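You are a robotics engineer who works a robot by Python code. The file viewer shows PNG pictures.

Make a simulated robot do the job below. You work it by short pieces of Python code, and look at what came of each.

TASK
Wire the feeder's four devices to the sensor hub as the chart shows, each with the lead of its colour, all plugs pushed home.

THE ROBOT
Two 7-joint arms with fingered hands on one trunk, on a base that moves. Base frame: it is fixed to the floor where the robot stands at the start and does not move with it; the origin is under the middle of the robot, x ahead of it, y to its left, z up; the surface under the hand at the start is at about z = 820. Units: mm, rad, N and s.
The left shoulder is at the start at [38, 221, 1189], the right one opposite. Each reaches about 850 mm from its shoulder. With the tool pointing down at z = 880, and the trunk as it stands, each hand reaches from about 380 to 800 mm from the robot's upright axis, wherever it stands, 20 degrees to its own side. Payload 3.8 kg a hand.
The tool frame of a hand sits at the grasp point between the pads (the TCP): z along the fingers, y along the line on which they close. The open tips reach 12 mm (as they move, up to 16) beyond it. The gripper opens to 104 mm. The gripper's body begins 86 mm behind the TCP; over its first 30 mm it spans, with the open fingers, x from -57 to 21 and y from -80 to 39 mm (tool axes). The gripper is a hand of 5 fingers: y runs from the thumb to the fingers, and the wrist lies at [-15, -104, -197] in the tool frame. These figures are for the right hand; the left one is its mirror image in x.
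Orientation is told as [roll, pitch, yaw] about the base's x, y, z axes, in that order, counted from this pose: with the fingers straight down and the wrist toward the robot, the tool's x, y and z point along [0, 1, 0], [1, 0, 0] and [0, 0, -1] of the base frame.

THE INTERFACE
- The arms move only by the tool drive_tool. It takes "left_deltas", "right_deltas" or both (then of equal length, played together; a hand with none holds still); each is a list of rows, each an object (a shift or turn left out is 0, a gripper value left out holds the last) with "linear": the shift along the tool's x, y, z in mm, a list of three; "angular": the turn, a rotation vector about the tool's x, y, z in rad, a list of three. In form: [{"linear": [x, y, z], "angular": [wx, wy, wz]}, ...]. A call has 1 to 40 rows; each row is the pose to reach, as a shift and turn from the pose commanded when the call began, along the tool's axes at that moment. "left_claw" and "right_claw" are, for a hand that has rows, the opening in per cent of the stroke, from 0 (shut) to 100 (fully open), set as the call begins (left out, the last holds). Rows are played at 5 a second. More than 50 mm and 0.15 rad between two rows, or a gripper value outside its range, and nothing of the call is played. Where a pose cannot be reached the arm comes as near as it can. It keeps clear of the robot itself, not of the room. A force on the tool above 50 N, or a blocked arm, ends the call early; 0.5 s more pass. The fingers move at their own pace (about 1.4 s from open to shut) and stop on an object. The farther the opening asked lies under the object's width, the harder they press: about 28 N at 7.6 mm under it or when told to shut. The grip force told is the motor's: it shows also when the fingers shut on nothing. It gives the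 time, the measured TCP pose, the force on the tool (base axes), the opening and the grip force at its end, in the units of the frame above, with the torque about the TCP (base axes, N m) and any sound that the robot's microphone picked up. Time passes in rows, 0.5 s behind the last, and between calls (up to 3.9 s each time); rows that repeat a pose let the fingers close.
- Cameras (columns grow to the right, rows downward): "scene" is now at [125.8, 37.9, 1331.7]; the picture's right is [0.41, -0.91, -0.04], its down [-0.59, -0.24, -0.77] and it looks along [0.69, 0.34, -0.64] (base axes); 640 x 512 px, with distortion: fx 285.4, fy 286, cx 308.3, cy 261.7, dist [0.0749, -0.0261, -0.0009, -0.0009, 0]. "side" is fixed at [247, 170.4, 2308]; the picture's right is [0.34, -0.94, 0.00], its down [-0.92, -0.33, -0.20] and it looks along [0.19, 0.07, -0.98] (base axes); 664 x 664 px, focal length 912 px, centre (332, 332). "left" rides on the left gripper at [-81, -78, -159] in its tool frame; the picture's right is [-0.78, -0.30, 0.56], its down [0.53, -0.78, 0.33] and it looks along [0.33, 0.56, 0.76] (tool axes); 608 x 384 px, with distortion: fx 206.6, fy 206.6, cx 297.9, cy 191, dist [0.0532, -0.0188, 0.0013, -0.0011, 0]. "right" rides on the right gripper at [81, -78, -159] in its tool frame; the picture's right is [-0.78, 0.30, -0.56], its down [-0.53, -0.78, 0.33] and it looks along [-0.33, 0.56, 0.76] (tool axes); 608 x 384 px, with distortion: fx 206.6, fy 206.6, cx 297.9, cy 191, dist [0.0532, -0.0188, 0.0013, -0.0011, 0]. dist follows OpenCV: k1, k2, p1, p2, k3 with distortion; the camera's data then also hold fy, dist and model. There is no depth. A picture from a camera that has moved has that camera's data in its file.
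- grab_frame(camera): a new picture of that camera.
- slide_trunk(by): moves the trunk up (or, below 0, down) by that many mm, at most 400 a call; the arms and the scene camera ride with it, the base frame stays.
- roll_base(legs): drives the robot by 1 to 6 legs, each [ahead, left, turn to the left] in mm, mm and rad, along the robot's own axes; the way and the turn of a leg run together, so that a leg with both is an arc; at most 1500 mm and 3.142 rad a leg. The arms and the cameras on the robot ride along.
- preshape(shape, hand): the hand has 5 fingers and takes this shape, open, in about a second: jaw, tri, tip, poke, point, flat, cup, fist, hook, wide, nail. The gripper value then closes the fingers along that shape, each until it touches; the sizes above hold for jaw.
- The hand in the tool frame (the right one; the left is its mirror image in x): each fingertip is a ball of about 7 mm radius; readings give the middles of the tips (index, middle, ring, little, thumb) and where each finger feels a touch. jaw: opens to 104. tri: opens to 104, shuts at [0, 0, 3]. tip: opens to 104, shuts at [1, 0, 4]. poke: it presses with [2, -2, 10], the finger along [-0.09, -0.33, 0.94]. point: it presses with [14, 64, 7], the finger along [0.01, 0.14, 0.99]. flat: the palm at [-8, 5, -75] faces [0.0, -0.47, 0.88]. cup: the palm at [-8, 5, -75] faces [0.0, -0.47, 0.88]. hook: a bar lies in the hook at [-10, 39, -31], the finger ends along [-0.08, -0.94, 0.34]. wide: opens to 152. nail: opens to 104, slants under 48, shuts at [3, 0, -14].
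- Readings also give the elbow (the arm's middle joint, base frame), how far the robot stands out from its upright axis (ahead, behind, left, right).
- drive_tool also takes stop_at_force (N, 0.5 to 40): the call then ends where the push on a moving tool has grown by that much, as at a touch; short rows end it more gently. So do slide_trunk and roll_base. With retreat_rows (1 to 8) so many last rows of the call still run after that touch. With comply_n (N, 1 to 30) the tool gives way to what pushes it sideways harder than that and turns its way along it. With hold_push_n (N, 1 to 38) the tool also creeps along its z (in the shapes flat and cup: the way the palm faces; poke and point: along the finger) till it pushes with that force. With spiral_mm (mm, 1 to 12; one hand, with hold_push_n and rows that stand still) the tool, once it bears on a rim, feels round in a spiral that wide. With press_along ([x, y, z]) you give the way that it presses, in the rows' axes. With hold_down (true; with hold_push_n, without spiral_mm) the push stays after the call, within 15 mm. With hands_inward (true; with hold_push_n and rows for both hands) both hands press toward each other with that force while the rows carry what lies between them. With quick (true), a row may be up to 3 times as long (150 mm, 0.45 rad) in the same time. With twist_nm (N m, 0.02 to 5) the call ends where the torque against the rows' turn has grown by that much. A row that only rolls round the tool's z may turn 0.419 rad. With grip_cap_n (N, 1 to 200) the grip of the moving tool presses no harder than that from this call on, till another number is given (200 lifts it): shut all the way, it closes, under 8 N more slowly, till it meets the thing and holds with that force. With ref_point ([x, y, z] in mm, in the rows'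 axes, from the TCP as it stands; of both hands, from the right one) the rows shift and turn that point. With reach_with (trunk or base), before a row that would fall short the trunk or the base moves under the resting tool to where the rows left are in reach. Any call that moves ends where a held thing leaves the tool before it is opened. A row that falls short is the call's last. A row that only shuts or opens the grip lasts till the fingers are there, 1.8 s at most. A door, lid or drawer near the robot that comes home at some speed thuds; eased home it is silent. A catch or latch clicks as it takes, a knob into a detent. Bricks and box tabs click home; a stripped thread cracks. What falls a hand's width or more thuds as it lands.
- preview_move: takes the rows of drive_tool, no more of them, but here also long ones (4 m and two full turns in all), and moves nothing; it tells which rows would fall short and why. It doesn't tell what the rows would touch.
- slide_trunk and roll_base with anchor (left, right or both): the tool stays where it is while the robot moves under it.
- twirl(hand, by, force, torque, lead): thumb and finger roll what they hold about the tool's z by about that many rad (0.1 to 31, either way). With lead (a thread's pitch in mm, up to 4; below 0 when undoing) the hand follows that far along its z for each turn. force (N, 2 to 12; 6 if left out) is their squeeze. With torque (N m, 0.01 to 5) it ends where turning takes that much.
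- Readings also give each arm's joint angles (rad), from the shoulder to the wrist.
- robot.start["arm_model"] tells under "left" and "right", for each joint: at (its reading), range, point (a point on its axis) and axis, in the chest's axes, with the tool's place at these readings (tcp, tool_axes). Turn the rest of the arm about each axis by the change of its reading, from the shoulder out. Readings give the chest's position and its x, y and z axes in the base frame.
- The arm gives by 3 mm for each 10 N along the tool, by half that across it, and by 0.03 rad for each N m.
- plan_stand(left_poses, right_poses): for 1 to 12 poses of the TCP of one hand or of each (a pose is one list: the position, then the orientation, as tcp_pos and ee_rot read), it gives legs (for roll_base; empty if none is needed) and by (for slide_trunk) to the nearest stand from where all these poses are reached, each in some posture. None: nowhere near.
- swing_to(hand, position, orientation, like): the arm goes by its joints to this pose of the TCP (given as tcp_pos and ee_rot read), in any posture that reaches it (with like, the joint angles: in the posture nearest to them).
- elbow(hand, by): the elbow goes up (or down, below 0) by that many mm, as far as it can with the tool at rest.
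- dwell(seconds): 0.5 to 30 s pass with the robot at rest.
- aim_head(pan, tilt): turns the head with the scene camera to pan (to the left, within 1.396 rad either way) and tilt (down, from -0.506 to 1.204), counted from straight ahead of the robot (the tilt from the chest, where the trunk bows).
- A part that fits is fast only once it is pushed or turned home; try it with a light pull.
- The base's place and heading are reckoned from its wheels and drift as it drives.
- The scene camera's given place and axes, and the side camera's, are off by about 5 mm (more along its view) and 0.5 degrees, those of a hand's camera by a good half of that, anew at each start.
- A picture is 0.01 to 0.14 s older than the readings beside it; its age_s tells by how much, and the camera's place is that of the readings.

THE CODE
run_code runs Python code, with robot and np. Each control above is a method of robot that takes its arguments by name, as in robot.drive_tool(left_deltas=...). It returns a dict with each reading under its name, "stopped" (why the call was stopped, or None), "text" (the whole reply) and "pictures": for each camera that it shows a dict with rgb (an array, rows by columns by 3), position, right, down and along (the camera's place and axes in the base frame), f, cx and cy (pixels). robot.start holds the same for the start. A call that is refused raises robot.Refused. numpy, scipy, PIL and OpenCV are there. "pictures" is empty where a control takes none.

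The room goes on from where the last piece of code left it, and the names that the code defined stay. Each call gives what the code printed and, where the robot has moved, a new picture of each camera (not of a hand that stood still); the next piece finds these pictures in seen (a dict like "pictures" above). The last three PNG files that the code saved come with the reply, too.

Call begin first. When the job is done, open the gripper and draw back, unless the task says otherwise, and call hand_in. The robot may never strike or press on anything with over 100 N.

Request:
begin()

```text
The code runs in /workdir/runs/start0.
clock: 0.0
left_tcp_pos: [530.9, 271.6, 1042.7]
left_ee_rot: [-0.001, 0.001, 0.0]
left_wrist_force: [0.1, -0.4, -0.2]
left_moment: [-0.02, -0.01, 0.02]
left_opening: 103.8
left_gripper_force: 0.0
left_shape: jaw
left_fingertips: [[-6.0, 57.9, 2.5], [11.6, 59.0, 4.2], [28.0, 60.2, -0.6], [43.4, 57.7, -18.8], [0.1, -59.0, 1.9]]
left_joint angles: [0.881, 0.915, -0.445, 1.955, 0.876, -1.599, 0.571]
left_elbow: [189.9, 445.1, 1075.6]
right_tcp_pos: [472.8, -155.0, 1039.7]
right_ee_rot: [0.002, 0.0, 0.0]
right_wrist_force: [-0.7, -0.2, 0.0]
right_moment: [0.0, 0.01, -0.02]
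right_opening: 103.4
right_gripper_force: 0.1
right_shape: jaw
right_fingertips: [[6.6, 57.9, 3.2], [-10.9, 58.7, 3.4], [-28.7, 58.8, -0.1], [-42.6, 57.2, -19.1], [-0.9, -58.6, 2.1]]
right_joint angles: [1.164, 0.901, -0.874, 2.194, -2.253, 1.669, -2.129]
right_elbow: [222.3, -436.9, 1110.1]
trunk travel left (down, up): [-265.0, 192.0]
robot x, y, heading: [-0.9, -1.7, 0.004]
stands out: [607.0, 316.0, 525.0, 510.0]
chest position: [-1.5, 0.3, 1193.0]
chest axes: [[0.9952, 0.0, -0.0978], [0.0, 1.0, 0.0], [0.0978, 0.0, 0.9952]]
head pan, tilt: [0.428, 0.604]
at 0 s; pictures: scene, right, left, side
```

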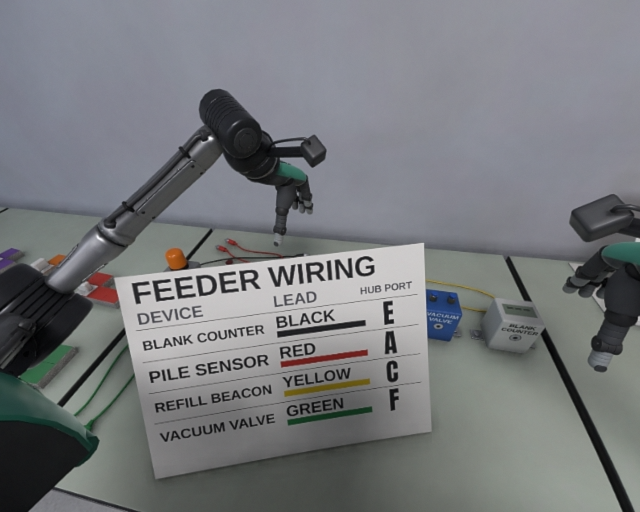

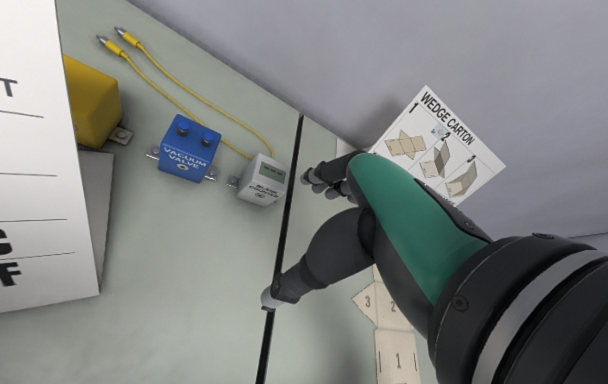

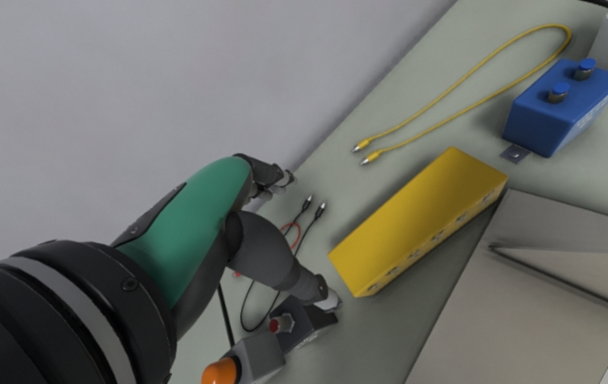

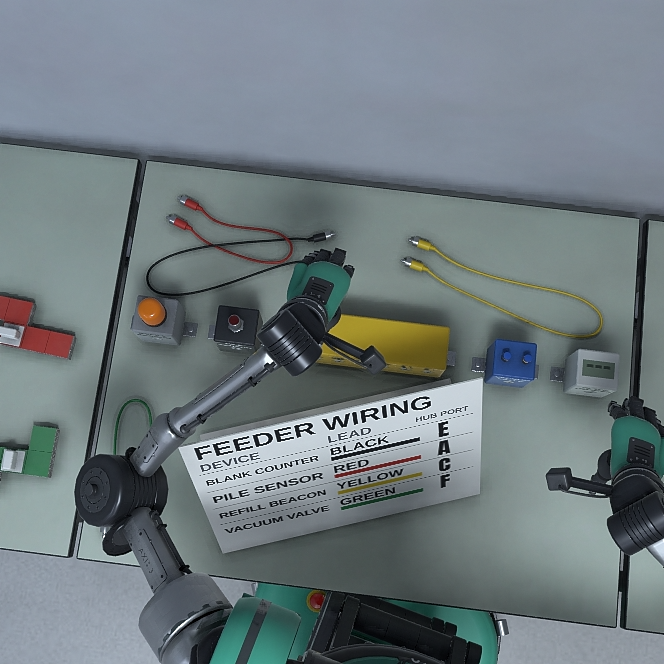

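```python
import numpy as np, cv2, os
from PIL import Image
print(robot.start.keys())
print(robot.start['text'])
for k,v in robot.start['pictures'].items():
    print(k,{a:(b if a!='rgb' else b.shape) for a,b in v.items()})
print(robot.start['arm_model'])
def save(img,name,crop=None,s=1):
    if crop is not None:
        x0,y0,x1,y1=crop; img=img[y0:y1,x0:x1]
    if s!=1: img=cv2.resize(img,None,fx=s,fy=s,interpolation=cv2.INTER_CUBIC)
    Image.fromarray(img).save(name)
P=robot.start['pictures']
save(P['side']['rgb'],'a.png',(60,150,664,620),2.5)
save(P['left']['rgb'],'b.png',None,2.5)
save(P['scene']['rgb'],'c.png',(0,180,640,512),2.5)
```

```text
dict_keys(['stopped', 'text', 'clock', 'left_tcp_pos', 'left_ee_rot', 'left_wrist_force', 'left_moment', 'left_opening', 'left_gripper_force', 'left_shape', 'left_fingertips', 'left_joint angles', 'left_elbow', 'right_tcp_pos', 'right_ee_rot', 'right_wrist_force', 'right_moment', 'right_opening', 'right_gripper_force', 'right_shape', 'right_fingertips', 'right_joint angles', 'right_elbow', 'trunk travel left (down, up)', 'robot x, y, heading', 'stands out', 'chest position', 'chest axes', 'head pan, tilt', 'pictures', 'arm_model'])
clock: 0.0
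left_tcp_pos: [530.9, 271.6, 1042.7]
left_ee_rot: [-0.001, 0.001, 0.0]
left_wrist_force: [0.1, -0.4, -0.2]
left_moment: [-0.02, -0.01, 0.02]
left_opening: 103.8
left_gripper_force: 0.0
left_shape: jaw
left_fingertips: [[-6.0, 57.9, 2.5], [11.6, 59.0, 4.2], [28.0, 60.2, -0.6], [43.4, 57.7, -18.8], [0.1, -59.0, 1.9]]
left_joint angles: [0.881, 0.915, -0.445, 1.955, 0.876, -1.599, 0.571]
left_elbow: [189.9, 445.1, 1075.6]
right_tcp_pos: [472.8, -155.0, 1039.7]
right_ee_rot: [0.002, 0.0, 0.0]
right_wrist_force: [-0.7, -0.2, 0.0]
right_moment: [0.0, 0.01, -0.02]
right_opening: 103.4
right_gripper_force: 0.1
right_shape: jaw
right_fingertips: [[6.6, 57.9, 3.2], [-10.9, 58.7, 3.4], [-28.7, 58.8, -0.1], [-42.6, 57.2, -19.1], [-0.9, -58.6, 2.1]]
right_joint angles: [1.164, 0.901, -0.874, 2.194, -2.253, 1.669, -2.129]
right_elbow: [222.3, -436.9, 1110.1]
trunk travel left (down, up): [-265.0, 192.0]
robot x, y, heading: [-0.9, -1.7, 0.004]
stands out: [607.0, 316.0, 525.0, 510.0]
chest position: [-1.5, 0.3, 1193.0]
chest axes: [[0.9952, 0.0, -0.0978], [0.0, 1.0, 0.0], [0.0978, 0.0, 0.9952]]
head pan, tilt: [0.428, 0.604]
scene {'position': array([ 125.8,   37.9, 1331.7]), 'right': array([ 0.4128, -0.9099, -0.0406]), 'down': array([-0.5943, -0.2353, -0.7691]), 'along': array([ 0.6902,  0.3416, -0.6379]), 'f': 285.4, 'cx': 308.3, 'cy': 261.7, 'fy': 286.0, 'dist': array([ 0.0749, -0.0261, -0.0009, -0.0009,  0.    ]), 'model': 'radial', 'age_s': 0.019, 'rgb': (512, 640, 3)}
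right {'position': array([ 393.7,  -73.3, 1198.1]), 'right': array([ 0.2953, -0.776 ,  0.5573]), 'down': array([-0.7764, -0.5348, -0.3334]), 'along': array([ 0.5569, -0.3342, -0.7604]), 'f': 206.6, 'cx': 297.9, 'cy': 191.0, 'fy': 206.6, 'dist': array([ 0.0532, -0.0188,  0.0013, -0.0011,  0.    ]), 'model': 'radial', 'age_s': 0.016, 'rgb': (384, 608, 3)}
left {'position': array([ 452.6,  189.8, 1202.6]), 'right': array([-0.2951, -0.7759, -0.5576]), 'down': array([-0.777 ,  0.5345, -0.3327]), 'along': array([ 0.5562,  0.3351, -0.7605]), 'f': 206.6, 'cx': 297.9, 'cy': 191.0, 'fy': 206.6, 'dist': array([ 0.0532, -0.0188,  0.0013, -0.0011,  0.    ]), 'model': 'radial', 'age_s': 0.034, 'rgb': (384, 608, 3)}
side {'position': array([ 247. ,  170.4, 2308. ]), 'right': array([ 0.3408, -0.9401,  0.    ]), 'down': array([-0.9206, -0.3337, -0.2031]), 'along': array([ 0.1909,  0.0692, -0.9792]), 'f': 912.2, 'cx': 332.0, 'cy': 332.0, 'age_s': 0.077, 'rgb': (664, 664, 3)}
{'left': {'at': [0.88174, 0.91508, -0.44541, 1.9539, 0.87598, -1.59855, 0.57142], 'range': [[-1.15192, 2.96706], [-0.40143, 2.56563], [-2.56563, 2.56563], [0.03491, 2.51327], [-2.86234, 2.86234], [-2.00713, 2.00713], [-3.00197, 3.00197]], 'point': [[39.7, 152.1, 0.2], [39.7, 221.1, 0.2], [80.9, 290.5, -33.7], [201.9, 444.8, -98.7], [287.1, 406.9, -42.2], [421.1, 286.5, 89.3], [458.3, 286.5, 48.8]], 'axis': [[0.0, -1.0, 0.0], [0.6356, 0.0, 0.772], [-0.4707, -0.7926, 0.3875], [0.2783, -0.5502, -0.7873], [-0.6006, 0.54, -0.5897], [-0.3976, -0.8415, -0.3657], [-0.6768, -0.0001, 0.7362]], 'slides': [False, False, False, False, False, False, False], 'tcp': [544.3, 271.5, -96.8], 'tool_axes': [[-0.0006, 1.0, -0.0004], [0.9952, 0.0006, 0.0974], [0.0974, -0.0003, -0.9952]]}, 'right': {'at': [1.16396, 0.90076, -0.87389, 2.1944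, -2.25322, 1.66923, -2.1286], 'range': [[-1.15192, 2.96706], [-0.40143, 2.56563], [-2.56563, 2.56563], [0.03491, 2.51327], [-2.86234, 2.86234], [-2.00713, 2.00713], [-3.00197, 3.00197]], 'point': [[39.7, -152.1, 0.2], [39.7, -221.1, 0.2], [89.7, -289.8, -21.3], [230.1, -435.9, -61.1], [291.4, -357.9, -15.9], [363.0, -169.6, 79.8], [400.3, -169.6, 39.3]], 'axis': [[0.0, -1.0, 0.0], [-0.3956, 0.0, -0.9184], [0.5703, -0.7838, -0.2457], [-0.1588, -0.3986, 0.9033], [0.3211, 0.8443, 0.429], [-0.6245, 0.5293, -0.5743], [0.677, 0.0001, -0.736]], 'slides': [False, False, False, False, False, False, False], 'tcp': [486.2, -154.6, -106.3], 'tool_axes': [[-0.0001, 1.0, 0.0001], [0.9952, 0.0001, 0.0977], [0.0977, 0.0001, -0.9952]]}}
at 0 s; pictures: a.png, b.png, c.png
```

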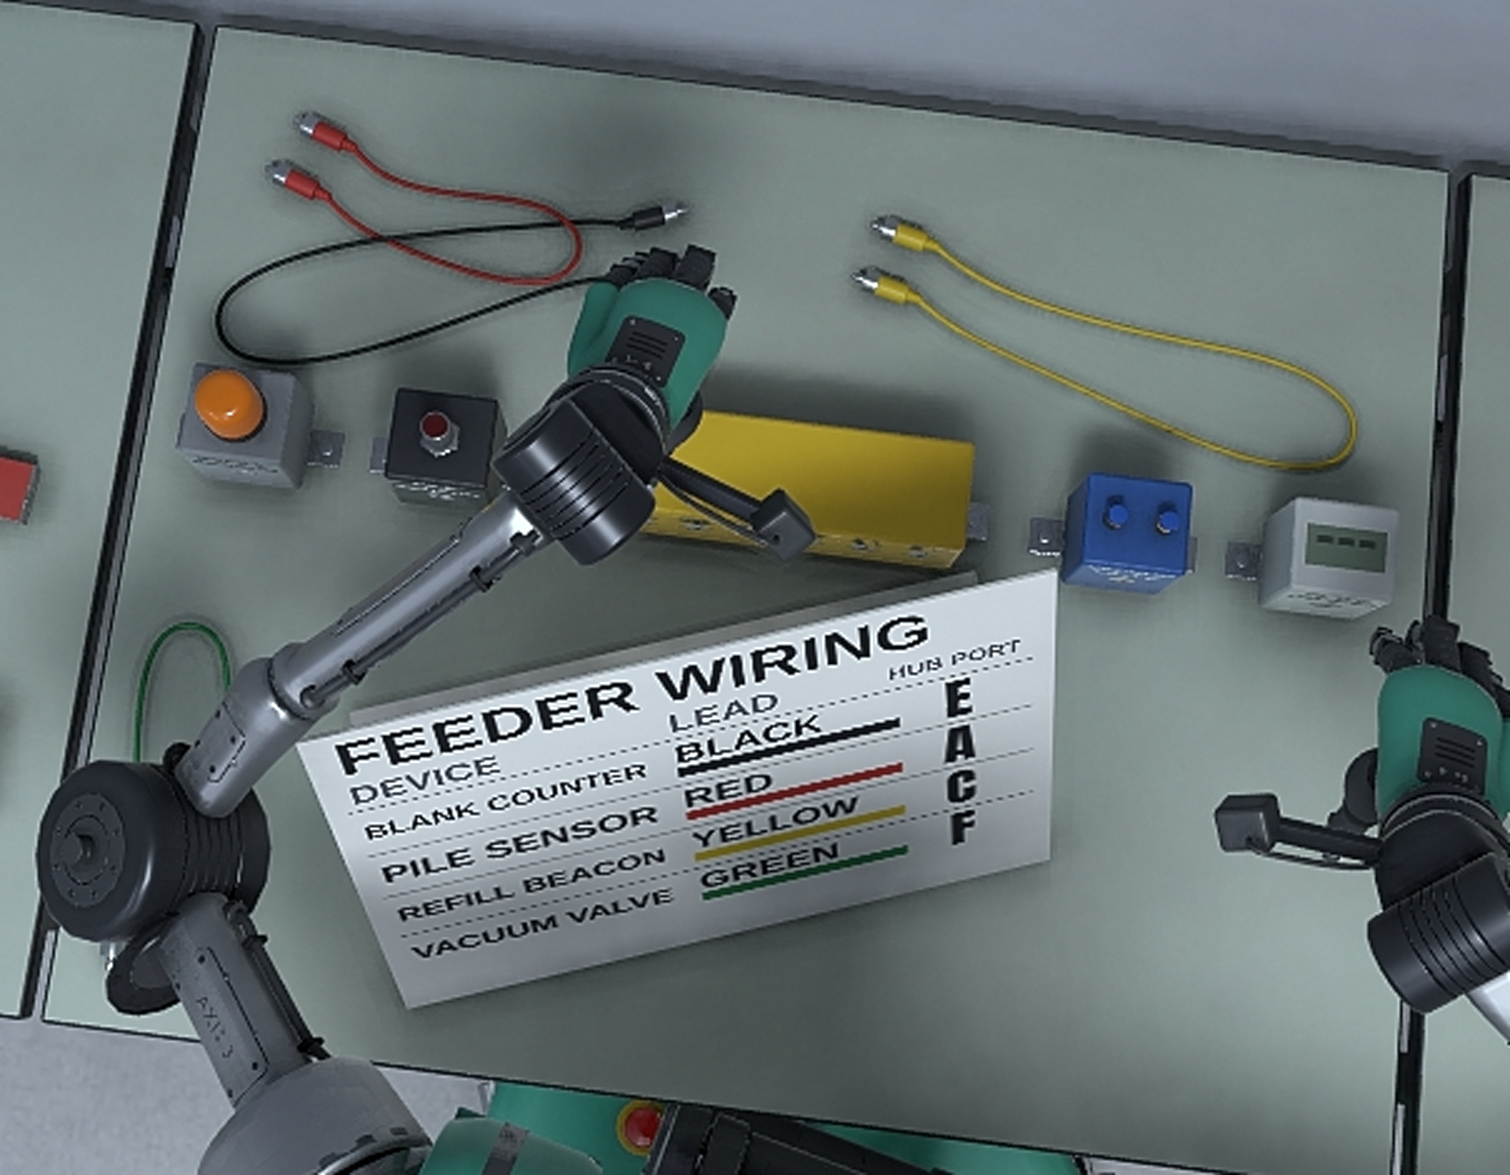

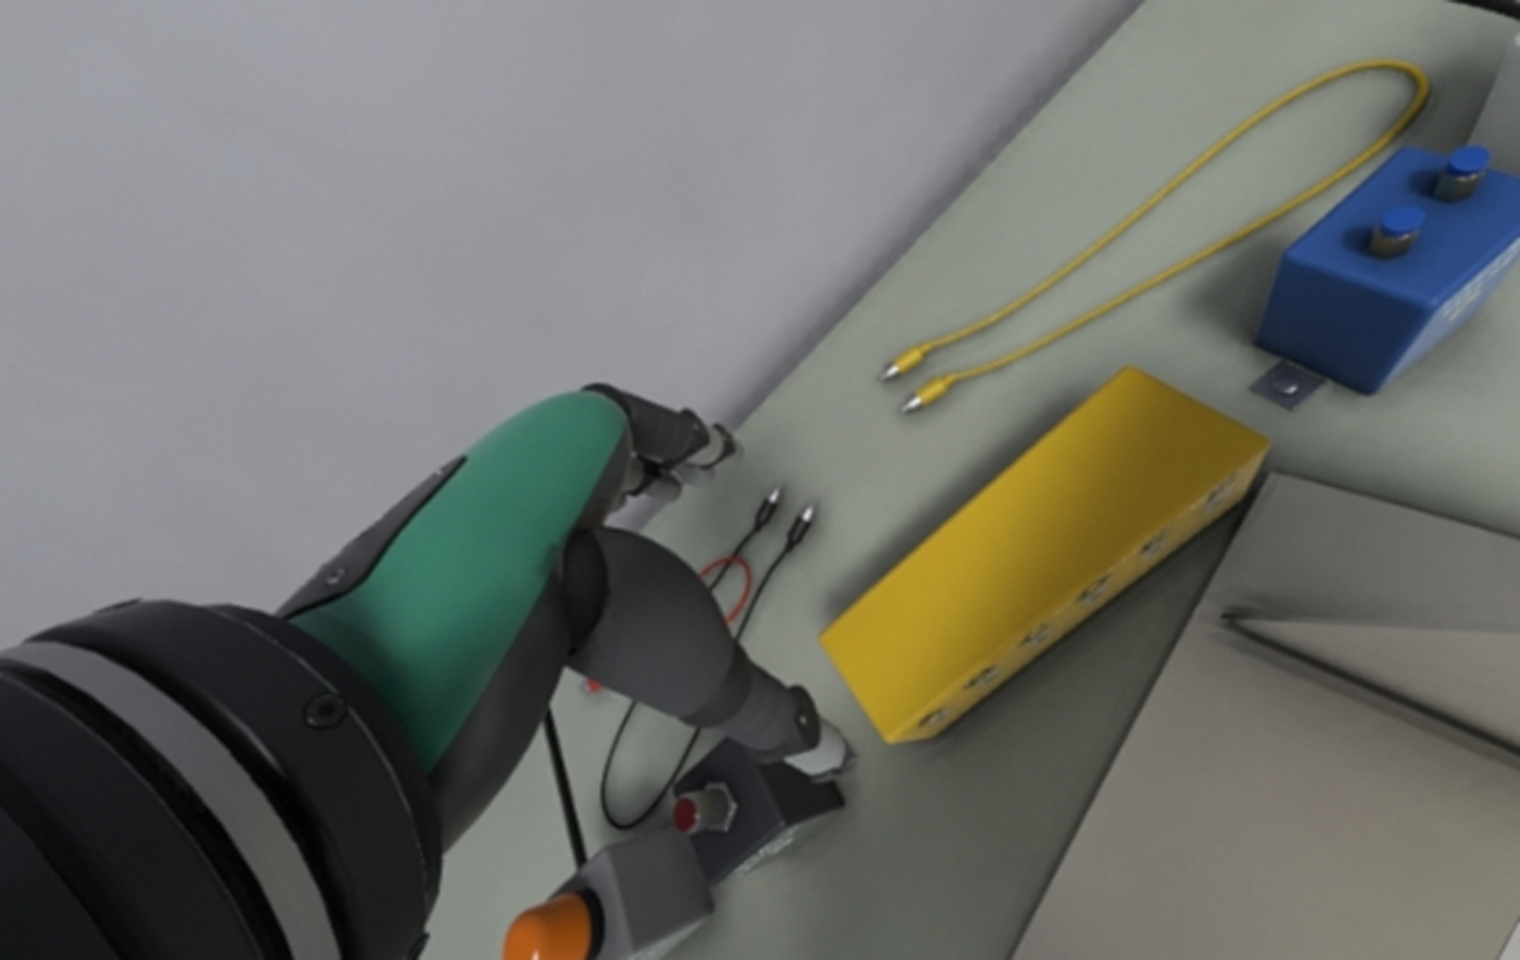

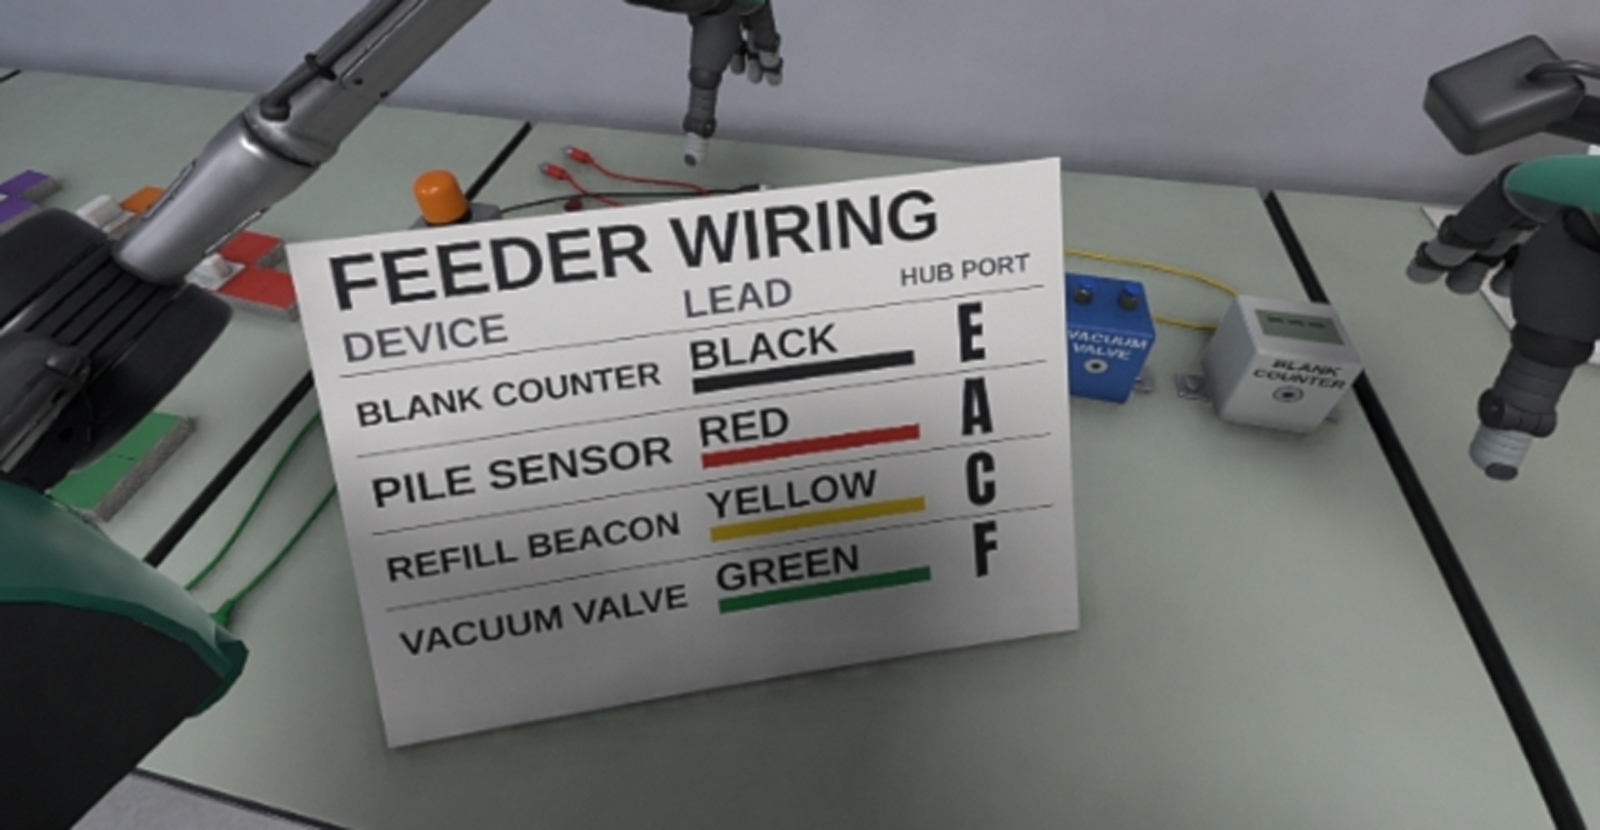

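```python
from scipy.spatial.transform import Rotation as Rot
np.set_printoptions(precision=2,suppress=True,linewidth=160)
def Kd(c):
    K=np.array([[c['f'],0,c['cx']],[0,c.get('fy',c['f']),c['cy']],[0,0,1.]])
    return K,np.array(c.get('dist',np.zeros(5)),float)
def Rc(c):
    R=np.array([c['right'],c['down'],c['along']],float).T
    u,s,vt=np.linalg.svd(R); return u@vt
def ray(c,uv):
    K,d=Kd(c)
    p=cv2.undistortPointsIter(np.array([[uv]],float),K,d,None,None,(3,100,1e-9))[0,0]
    v=Rc(c)@np.array([p[0],p[1],1]); return np.array(c['position'],float),v/np.linalg.norm(v)
def onz(c,uv,z):
    o,v=ray(c,uv); return o+v*(z-o[2])/v[2]
def onplane(c,uv,p,n):
    o,v=ray(c,uv); n=np.array(n,float); return o+v*((np.array(p)-o)@n)/(v@n)
def proj(c,X):
    K,d=Kd(c); X=np.atleast_2d(np.array(X,float))
    Y=(X-c['position'])@Rc(c)
    return cv2.projectPoints(Y,np.zeros(3),np.zeros(3),K,d)[0][:,0].squeeze()
def tri(*obs):
    A=np.zeros((3,3));b=np.zeros(3);rs=[]
    for c,uv in obs:
        o,v=ray(c,uv);M=np.eye(3)-np.outer(v,v);A+=M;b+=M@o;rs.append((o,M))
    X=np.linalg.solve(A,b)
    return X,[round(float(np.linalg.norm(M@(X-o))),1) for o,M in rs]
S=P['side'];L=P['left'];C=P['scene'];Rr=P['right']
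sa=lambda x,y:(60+x/2.5,150+y/2.5)
lb=lambda x,y:(x/2.5,y/2.5)
cc=lambda x,y:(x/2.5,180+y/2.5)
print('chart TL',tri((S,sa(297,738)),(C,cc(287,243))))
print('chart TR',tri((S,sa(1057,571)),(C,cc(1060,157))))
print('chart BL',tri((S,sa(408,1008)),(C,cc(390,747))))
print('chart BR',tri((S,sa(1050,859)),(C,cc(1079,629))))
print('hub top back right',tri((S,sa(974,443)),(L,lb(1132,367))))
print('hub top front right',tri((S,sa(968,544)),(L,lb(1270,440))))
print('base corner',tri((S,sa(975,572)),(L,lb(1272,473))))
print('yplug1',tri((S,sa(875,224)),(L,lb(882,378))))
print('yplug2',tri((S,sa(855,276)),(L,lb(903,411))))
print('valve port',tri((C,cc(1096,366)),(Rr,(184,167))))
print('counter port',tri((C,cc(1288,394)),(Rr,(260,196))))
for n,p in dict(base_l=(350,712),tabFL=(45,1018),tabFR=(1395,1155),tabBL=(218,28),tabBR=(1448,172),red1=(300,120),red2=(270,168),blk1=(688,210),grn=(190,625),grnp=(108,970),beacon=(245,485),pile=(440,500)).items():
    print(n,onz(S,sa(*p),820))
for p in [(935,718),(980,678),(1037,635),(1095,590),(1155,545),(1218,495)]:
    print(onz(L,lb(*p),855))
```

```text
chart TL (array([ 272.75,  396.34, 1080.78]), [2.2, 2.2])
chart TR (array([ 495.87,   38.5 , 1081.17]), [4.0, 4.0])
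chart BL (array([143.63, 315.23, 818.85]), [2.3, 2.3])
chart BR (array([368.86, -41.57, 818.37]), [2.9, 2.9])
hub top back right (array([589.11,  97.48, 906.82]), [1.6, 1.6])
hub top front right (array([527.67,  81.36, 904.73]), [0.8, 0.8])
base corner (array([527.46,  67.04, 835.98]), [1.1, 1.1])
yplug1 (array([730.63, 203.57, 828.33]), [1.7, 1.7])
yplug2 (array([691.86, 204.27, 827.07]), [1.9, 1.9])
valve port (array([550.89, -27.43, 861.53]), [3.4, 3.4])
counter port (array([ 583.17, -156.96,  855.08]), [3.1, 3.1])
base_l [303.21 419.34 820.  ]
tabFL [ 57.27 529.79 820.  ]
tabFR [ 268.72 -298.19  820.  ]
tabBL [712.2  679.73 820.  ]
tabBR [ 901.99 -150.91  820.  ]
red1 [669.19 601.25 820.  ]
red2 [630.06 607.66 820.  ]
blk1 [699.31 328.56 820.  ]
grn [320.43 539.04 820.  ]
grnp [ 98.27 503.79 820.  ]
beacon [419.46 540.41 820.  ]
pile [454.17 414.92 820.  ]
[481.75 282.77 855.  ]
[491.52 248.15 855.  ]
[500.02 208.59 855.  ]
[508.88 170.39 855.  ]
[516.94 133.72 855.  ]
[526.12  96.7  855.  ]
at 0 s; pictures: none, as the robot has not moved
```

```python
import time
R0=np.array([[0,1,0],[1,0,0],[0,0,-1.]]).T
def e2R(e): return Rot.from_euler('xyz',e).as_matrix()@R0
def R2e(R): return Rot.from_matrix(R@R0.T).as_euler('xyz')
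st=dict(robot.start)
pics=dict(robot.start['pictures'])
def upd(r,show=False):
    for k,v in r.items():
        if k!='pictures': st[k]=v
    pics.update(r.get('pictures') or {})
    if r.get('stopped'): print('STOPPED:',r['stopped'])
    if show: print(r['text'])
    return r
def pose(h): return np.array(st[h+'_tcp_pos'],float),e2R(st[h+'_ee_rot'])
def mkrows(h,wps,step=30,astep=0.1,p0R0=None,hold=0):
    p0,Ra=p0R0 if p0R0 is not None else pose(h)
    rows=[];pp,Rp=p0,Ra
    for p,R in wps:
        p=pp if p is None else np.array(p,float); R=Rp if R is None else R
        rv=Rot.from_matrix(Rp.T@R).as_rotvec()
        n=int(max(1,np.ceil(np.linalg.norm(p-pp)/step),np.ceil(np.linalg.norm(rv)/astep)))
        for i in range(1,n+1):
            pi=pp+(p-pp)*i/n; Ri=Rp@Rot.from_rotvec(rv*i/n).as_matrix()
            rows.append(dict(linear=(Ra.T@(pi-p0)).tolist(),angular=Rot.from_matrix(Ra.T@Ri).as_rotvec().tolist()))
        pp,Rp=p,R
    rows+= [rows[-1]]*hold
    return rows
def brief(h):
    print(h,'t',st['clock'],'p',st[h+'_tcp_pos'],'e',st[h+'_ee_rot'],'F',st[h+'_wrist_force'],'M',st[h+'_moment'],'open',st[h+'_opening'],'g',st[h+'_gripper_force'],'elb',st[h+'_elbow'])
def extra(r):
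    keys=[k for k in robot.start.keys()]
    for l in r['text'].split('\n'):
        if not any(l.startswith(k+':') for k in keys): print('  >',l)
def move(h,p=None,R=None,wps=None,step=30,astep=0.1,claw=None,hold=0,quiet=False,**kw):
    wps=wps or [(p,R)]
    rows=mkrows(h,wps,step,astep,hold=hold)
    a={h+'_deltas':rows}
    if claw is not None: a[h+'_claw']=claw
    r=upd(robot.drive_tool(**a,**kw))
    if not quiet: brief(h); extra(r)
    return r
def preview(h,wps,step=50,astep=0.15):
    r=robot.preview_move(**{h+'_deltas':mkrows(h,wps,step,astep)}); print(r['text']); return r
def grab(cam):
    r=robot.grab_frame(camera=cam); upd(r); return r['pictures'][cam]
r=upd(robot.slide_trunk(by=150),True)
r=upd(robot.aim_head(pan=0.35,tilt=0.9))
```

```text
STOPPED: the arm was blocked (the scanner: something stands in the trunk's way); the commanded pose is now the measured one
clock: 2.8
left_tcp_pos: [531.2, 271.7, 1125.4]
left_ee_rot: [-0.001, 0.003, 0.0]
left_wrist_force: [-0.3, 0.3, 0.2]
left_moment: [-0.02, -0.01, -0.01]
left_opening: 103.8
left_gripper_force: 0.0
left_shape: jaw
left_fingertips: [[-6.0, 57.9, 2.5], [11.6, 59.0, 4.2], [28.0, 60.2, -0.6], [43.4, 57.7, -18.8], [0.1, -59.0, 1.9]]
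left_joint angles: [0.826, 0.829, -0.424, 1.878, 0.812, -1.614, 0.511]
left_elbow: [186.5, 429.0, 1148.0]
right_tcp_pos: [471.8, -154.8, 1120.0]
right_ee_rot: [0.002, 0.002, 0.0]
right_wrist_force: [-0.1, -0.4, -0.2]
right_moment: [-0.01, 0.02, 0.01]
right_opening: 103.4
right_gripper_force: 0.1
right_shape: jaw
right_fingertips: [[6.6, 57.9, 3.2], [-10.9, 58.7, 3.4], [-28.7, 58.8, -0.1], [-42.6, 57.2, -19.1], [-0.9, -58.6, 2.1]]
right_joint angles: [1.216, 0.92, -1.011, 2.126, -2.218, 1.585, -2.115]
right_elbow: [208.6, -438.6, 1215.4]
trunk travel left (down, up): [-347.0, 109.0]
robot x, y, heading: [-0.9, -1.7, 0.004]
stands out: [607.0, 316.0, 508.0, 512.0]
chest position: [-20.4, -0.7, 1274.9]
chest axes: [[0.9994, 0.0, -0.0334], [0.0, 1.0, 0.0], [0.0334, 0.0, 0.9994]]
head pan, tilt: [0.428, 0.604]
stops so far: 1
stopped: the arm was blocked (the scanner: something stands in the trunk's way); the commanded pose is now the measured one
at 4 s; pictures: scene, right, left, side
```

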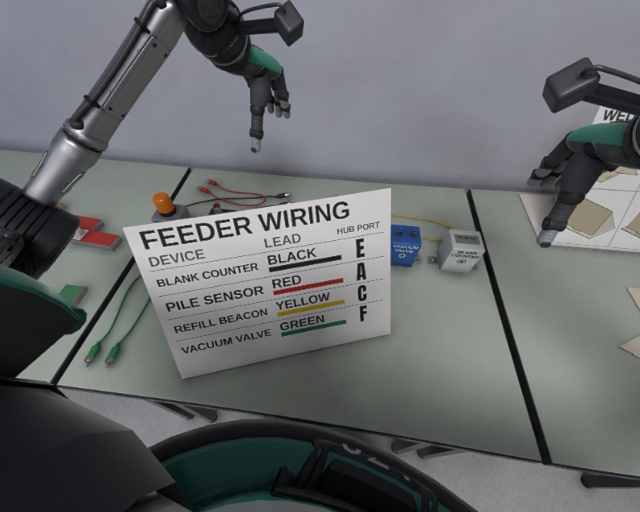

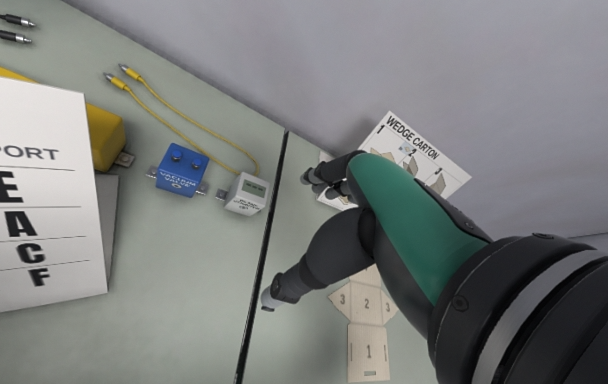

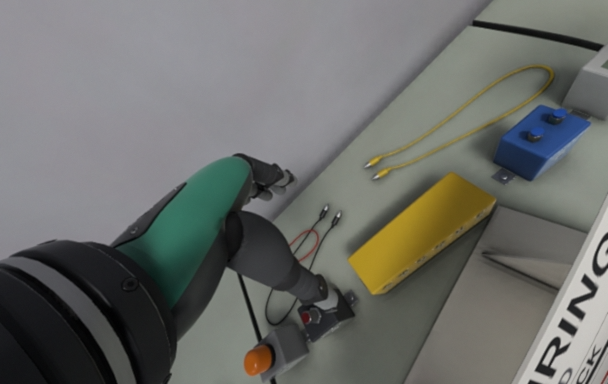

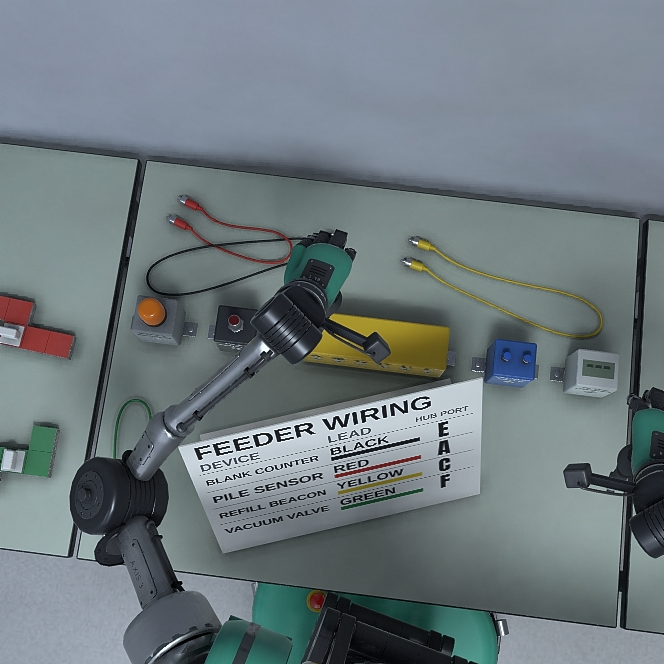

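```python
TH=np.arctan2(0.2227,0.975)
U=np.array([np.cos(TH),np.sin(TH),0]);V=np.array([-np.sin(TH),np.cos(TH),0]);Z=np.array([0,0,1.])
def T(u,v,z): return u*U+v*V+z*Z
def iT(p): p=np.array(p,float); return np.array([p@U,p@V,p[2]])
r=preview('left',[((520,400,1130),e2R([0,0,-1.5]))])
```

```text
every row is in reach
left fingertips at the last pose, as now bent (base frame): [[518.0, 342.0, 1127.0], [535.0, 342.0, 1126.0], [552.0, 342.0, 1130.0], [566.0, 346.0, 1149.0], [515.0, 459.0, 1128.0]]
at 4 s; pictures: scene, side
```

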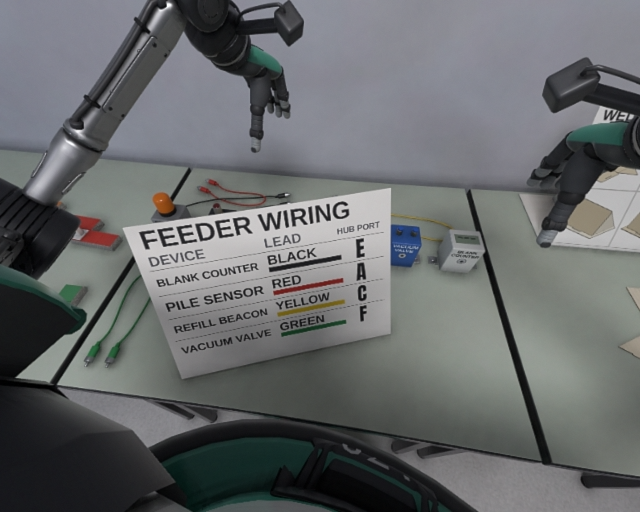

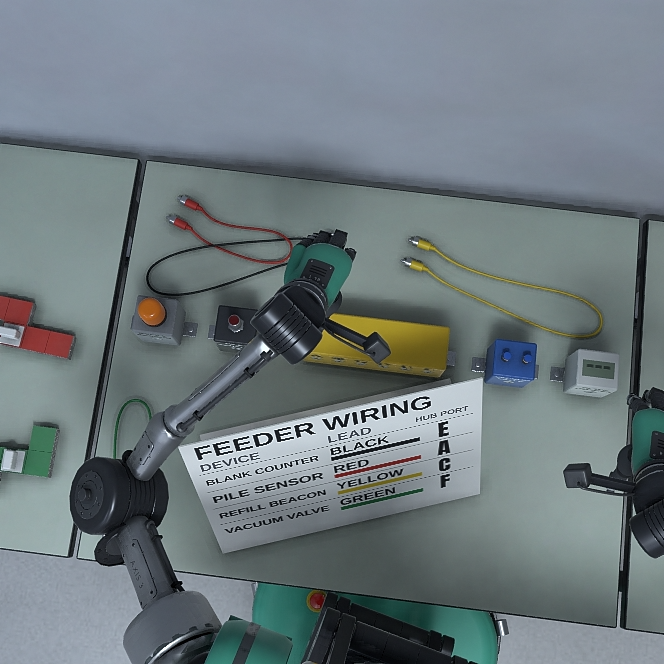

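```python
r=move('left',(520,400,1130),e2R([0,0,-1.5]))
c=grab('left');save(c['rgb'],'a.png',None,2.5)
```

```text
left t 7.6 p [519.3, 399.6, 1129.1] e [0.002, -0.003, -1.502] F [-0.4, 0.7, 0.0] M [-0.03, 0.01, 0.01] open 103.7 g 0.0 elb [221.7, 425.0, 1225.2]
  > left joints allow a turn about the tool's z of: [0.175, -4.189]
  > stops so far: 1
at 8 s; pictures: scene, left, side, a.png
```

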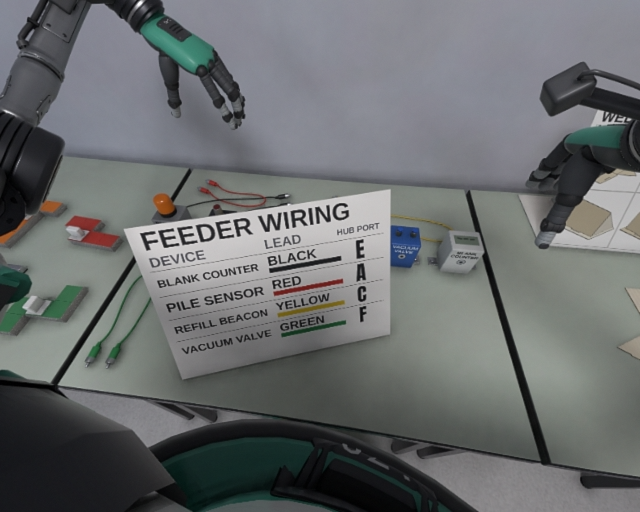

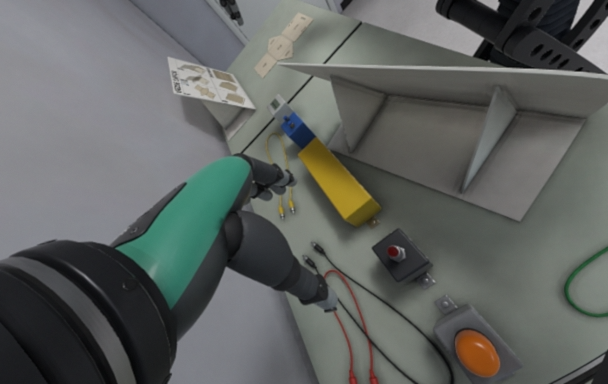

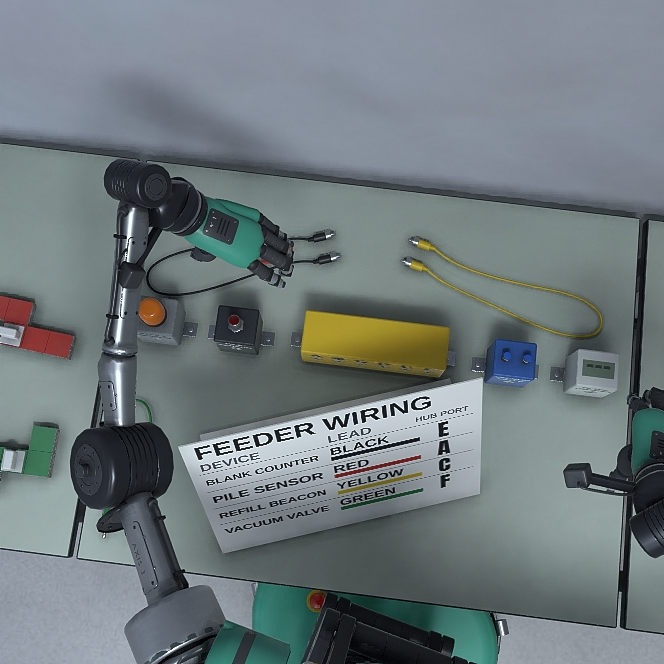

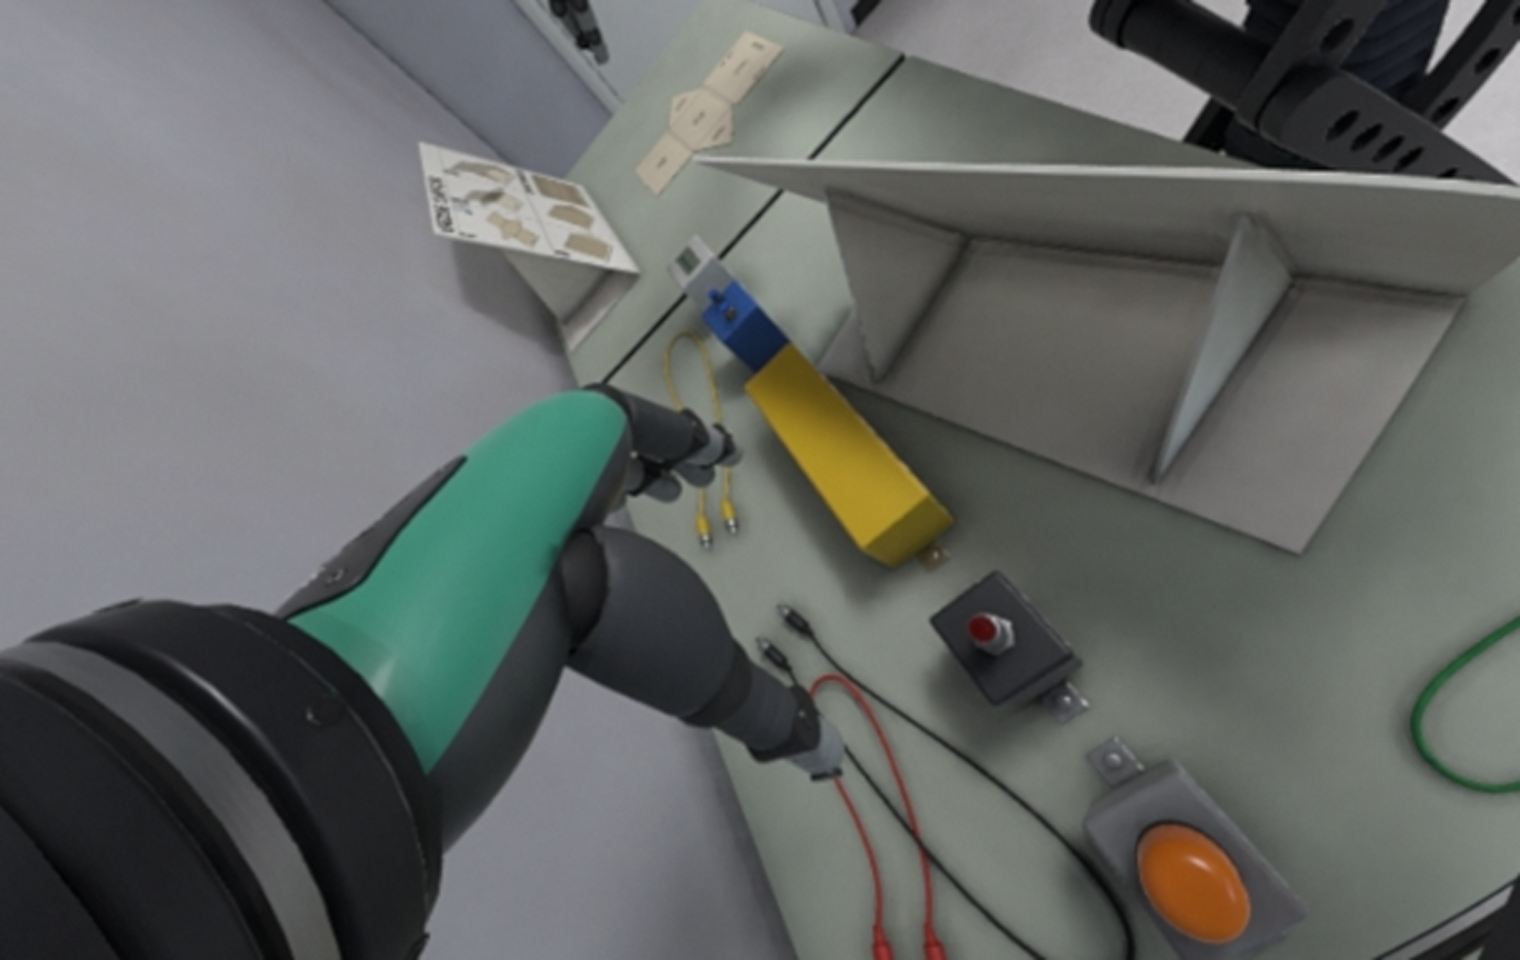

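```python
L2=pics['left']
print('base rear-left',onz(L2,lb(1302,553),822), tri((L2,lb(1302,553)),(S,sa(350,712))))
print('base front-left',onz(L2,lb(1466,296),822))
print('base rear-right',onz(L2,lb(819,368),822),onz(S,sa(975,572),822),onz(L,lb(1272,473),822))
print('gusset',onz(L2,lb(1155,482),822),onz(L2,lb(1292,280),822),onz(L2,lb(877,380),822),onz(L2,lb(970,237),822))
r=upd(robot.roll_base(legs=[[-100,0,0]]));extra(r);print(st['robot x, y, heading'])
upd(robot.aim_head(pan=-0.7,tilt=0.7));c=grab('scene');save(c['rgb'],'a.png',None,2);CR=c
upd(robot.aim_head(pan=1.1,tilt=0.7));c=grab('scene');save(c['rgb'],'b.png',None,2);CL=c
upd(robot.aim_head(pan=0.2,tilt=0.8));
```

```text
base rear-left [303.76 416.05 822.  ] (array([303.86, 417.43, 825.61]), [1.3, 1.3])
base front-left [144.94 311.95 822.  ]
base rear-right [528.76  66.78 822.  ] [528.96  65.99 822.  ] [531.51  62.36 822.  ]
gusset [340.62 340.05 822.  ] [195.13 246.51 822.  ] [478.01 126.12 822.  ] [329.92  31.9  822.  ]
  > stops so far: 1
[-101.2, -0.3, 0.001]
at 15 s; pictures: scene, right, left, side, a.png, b.png
```

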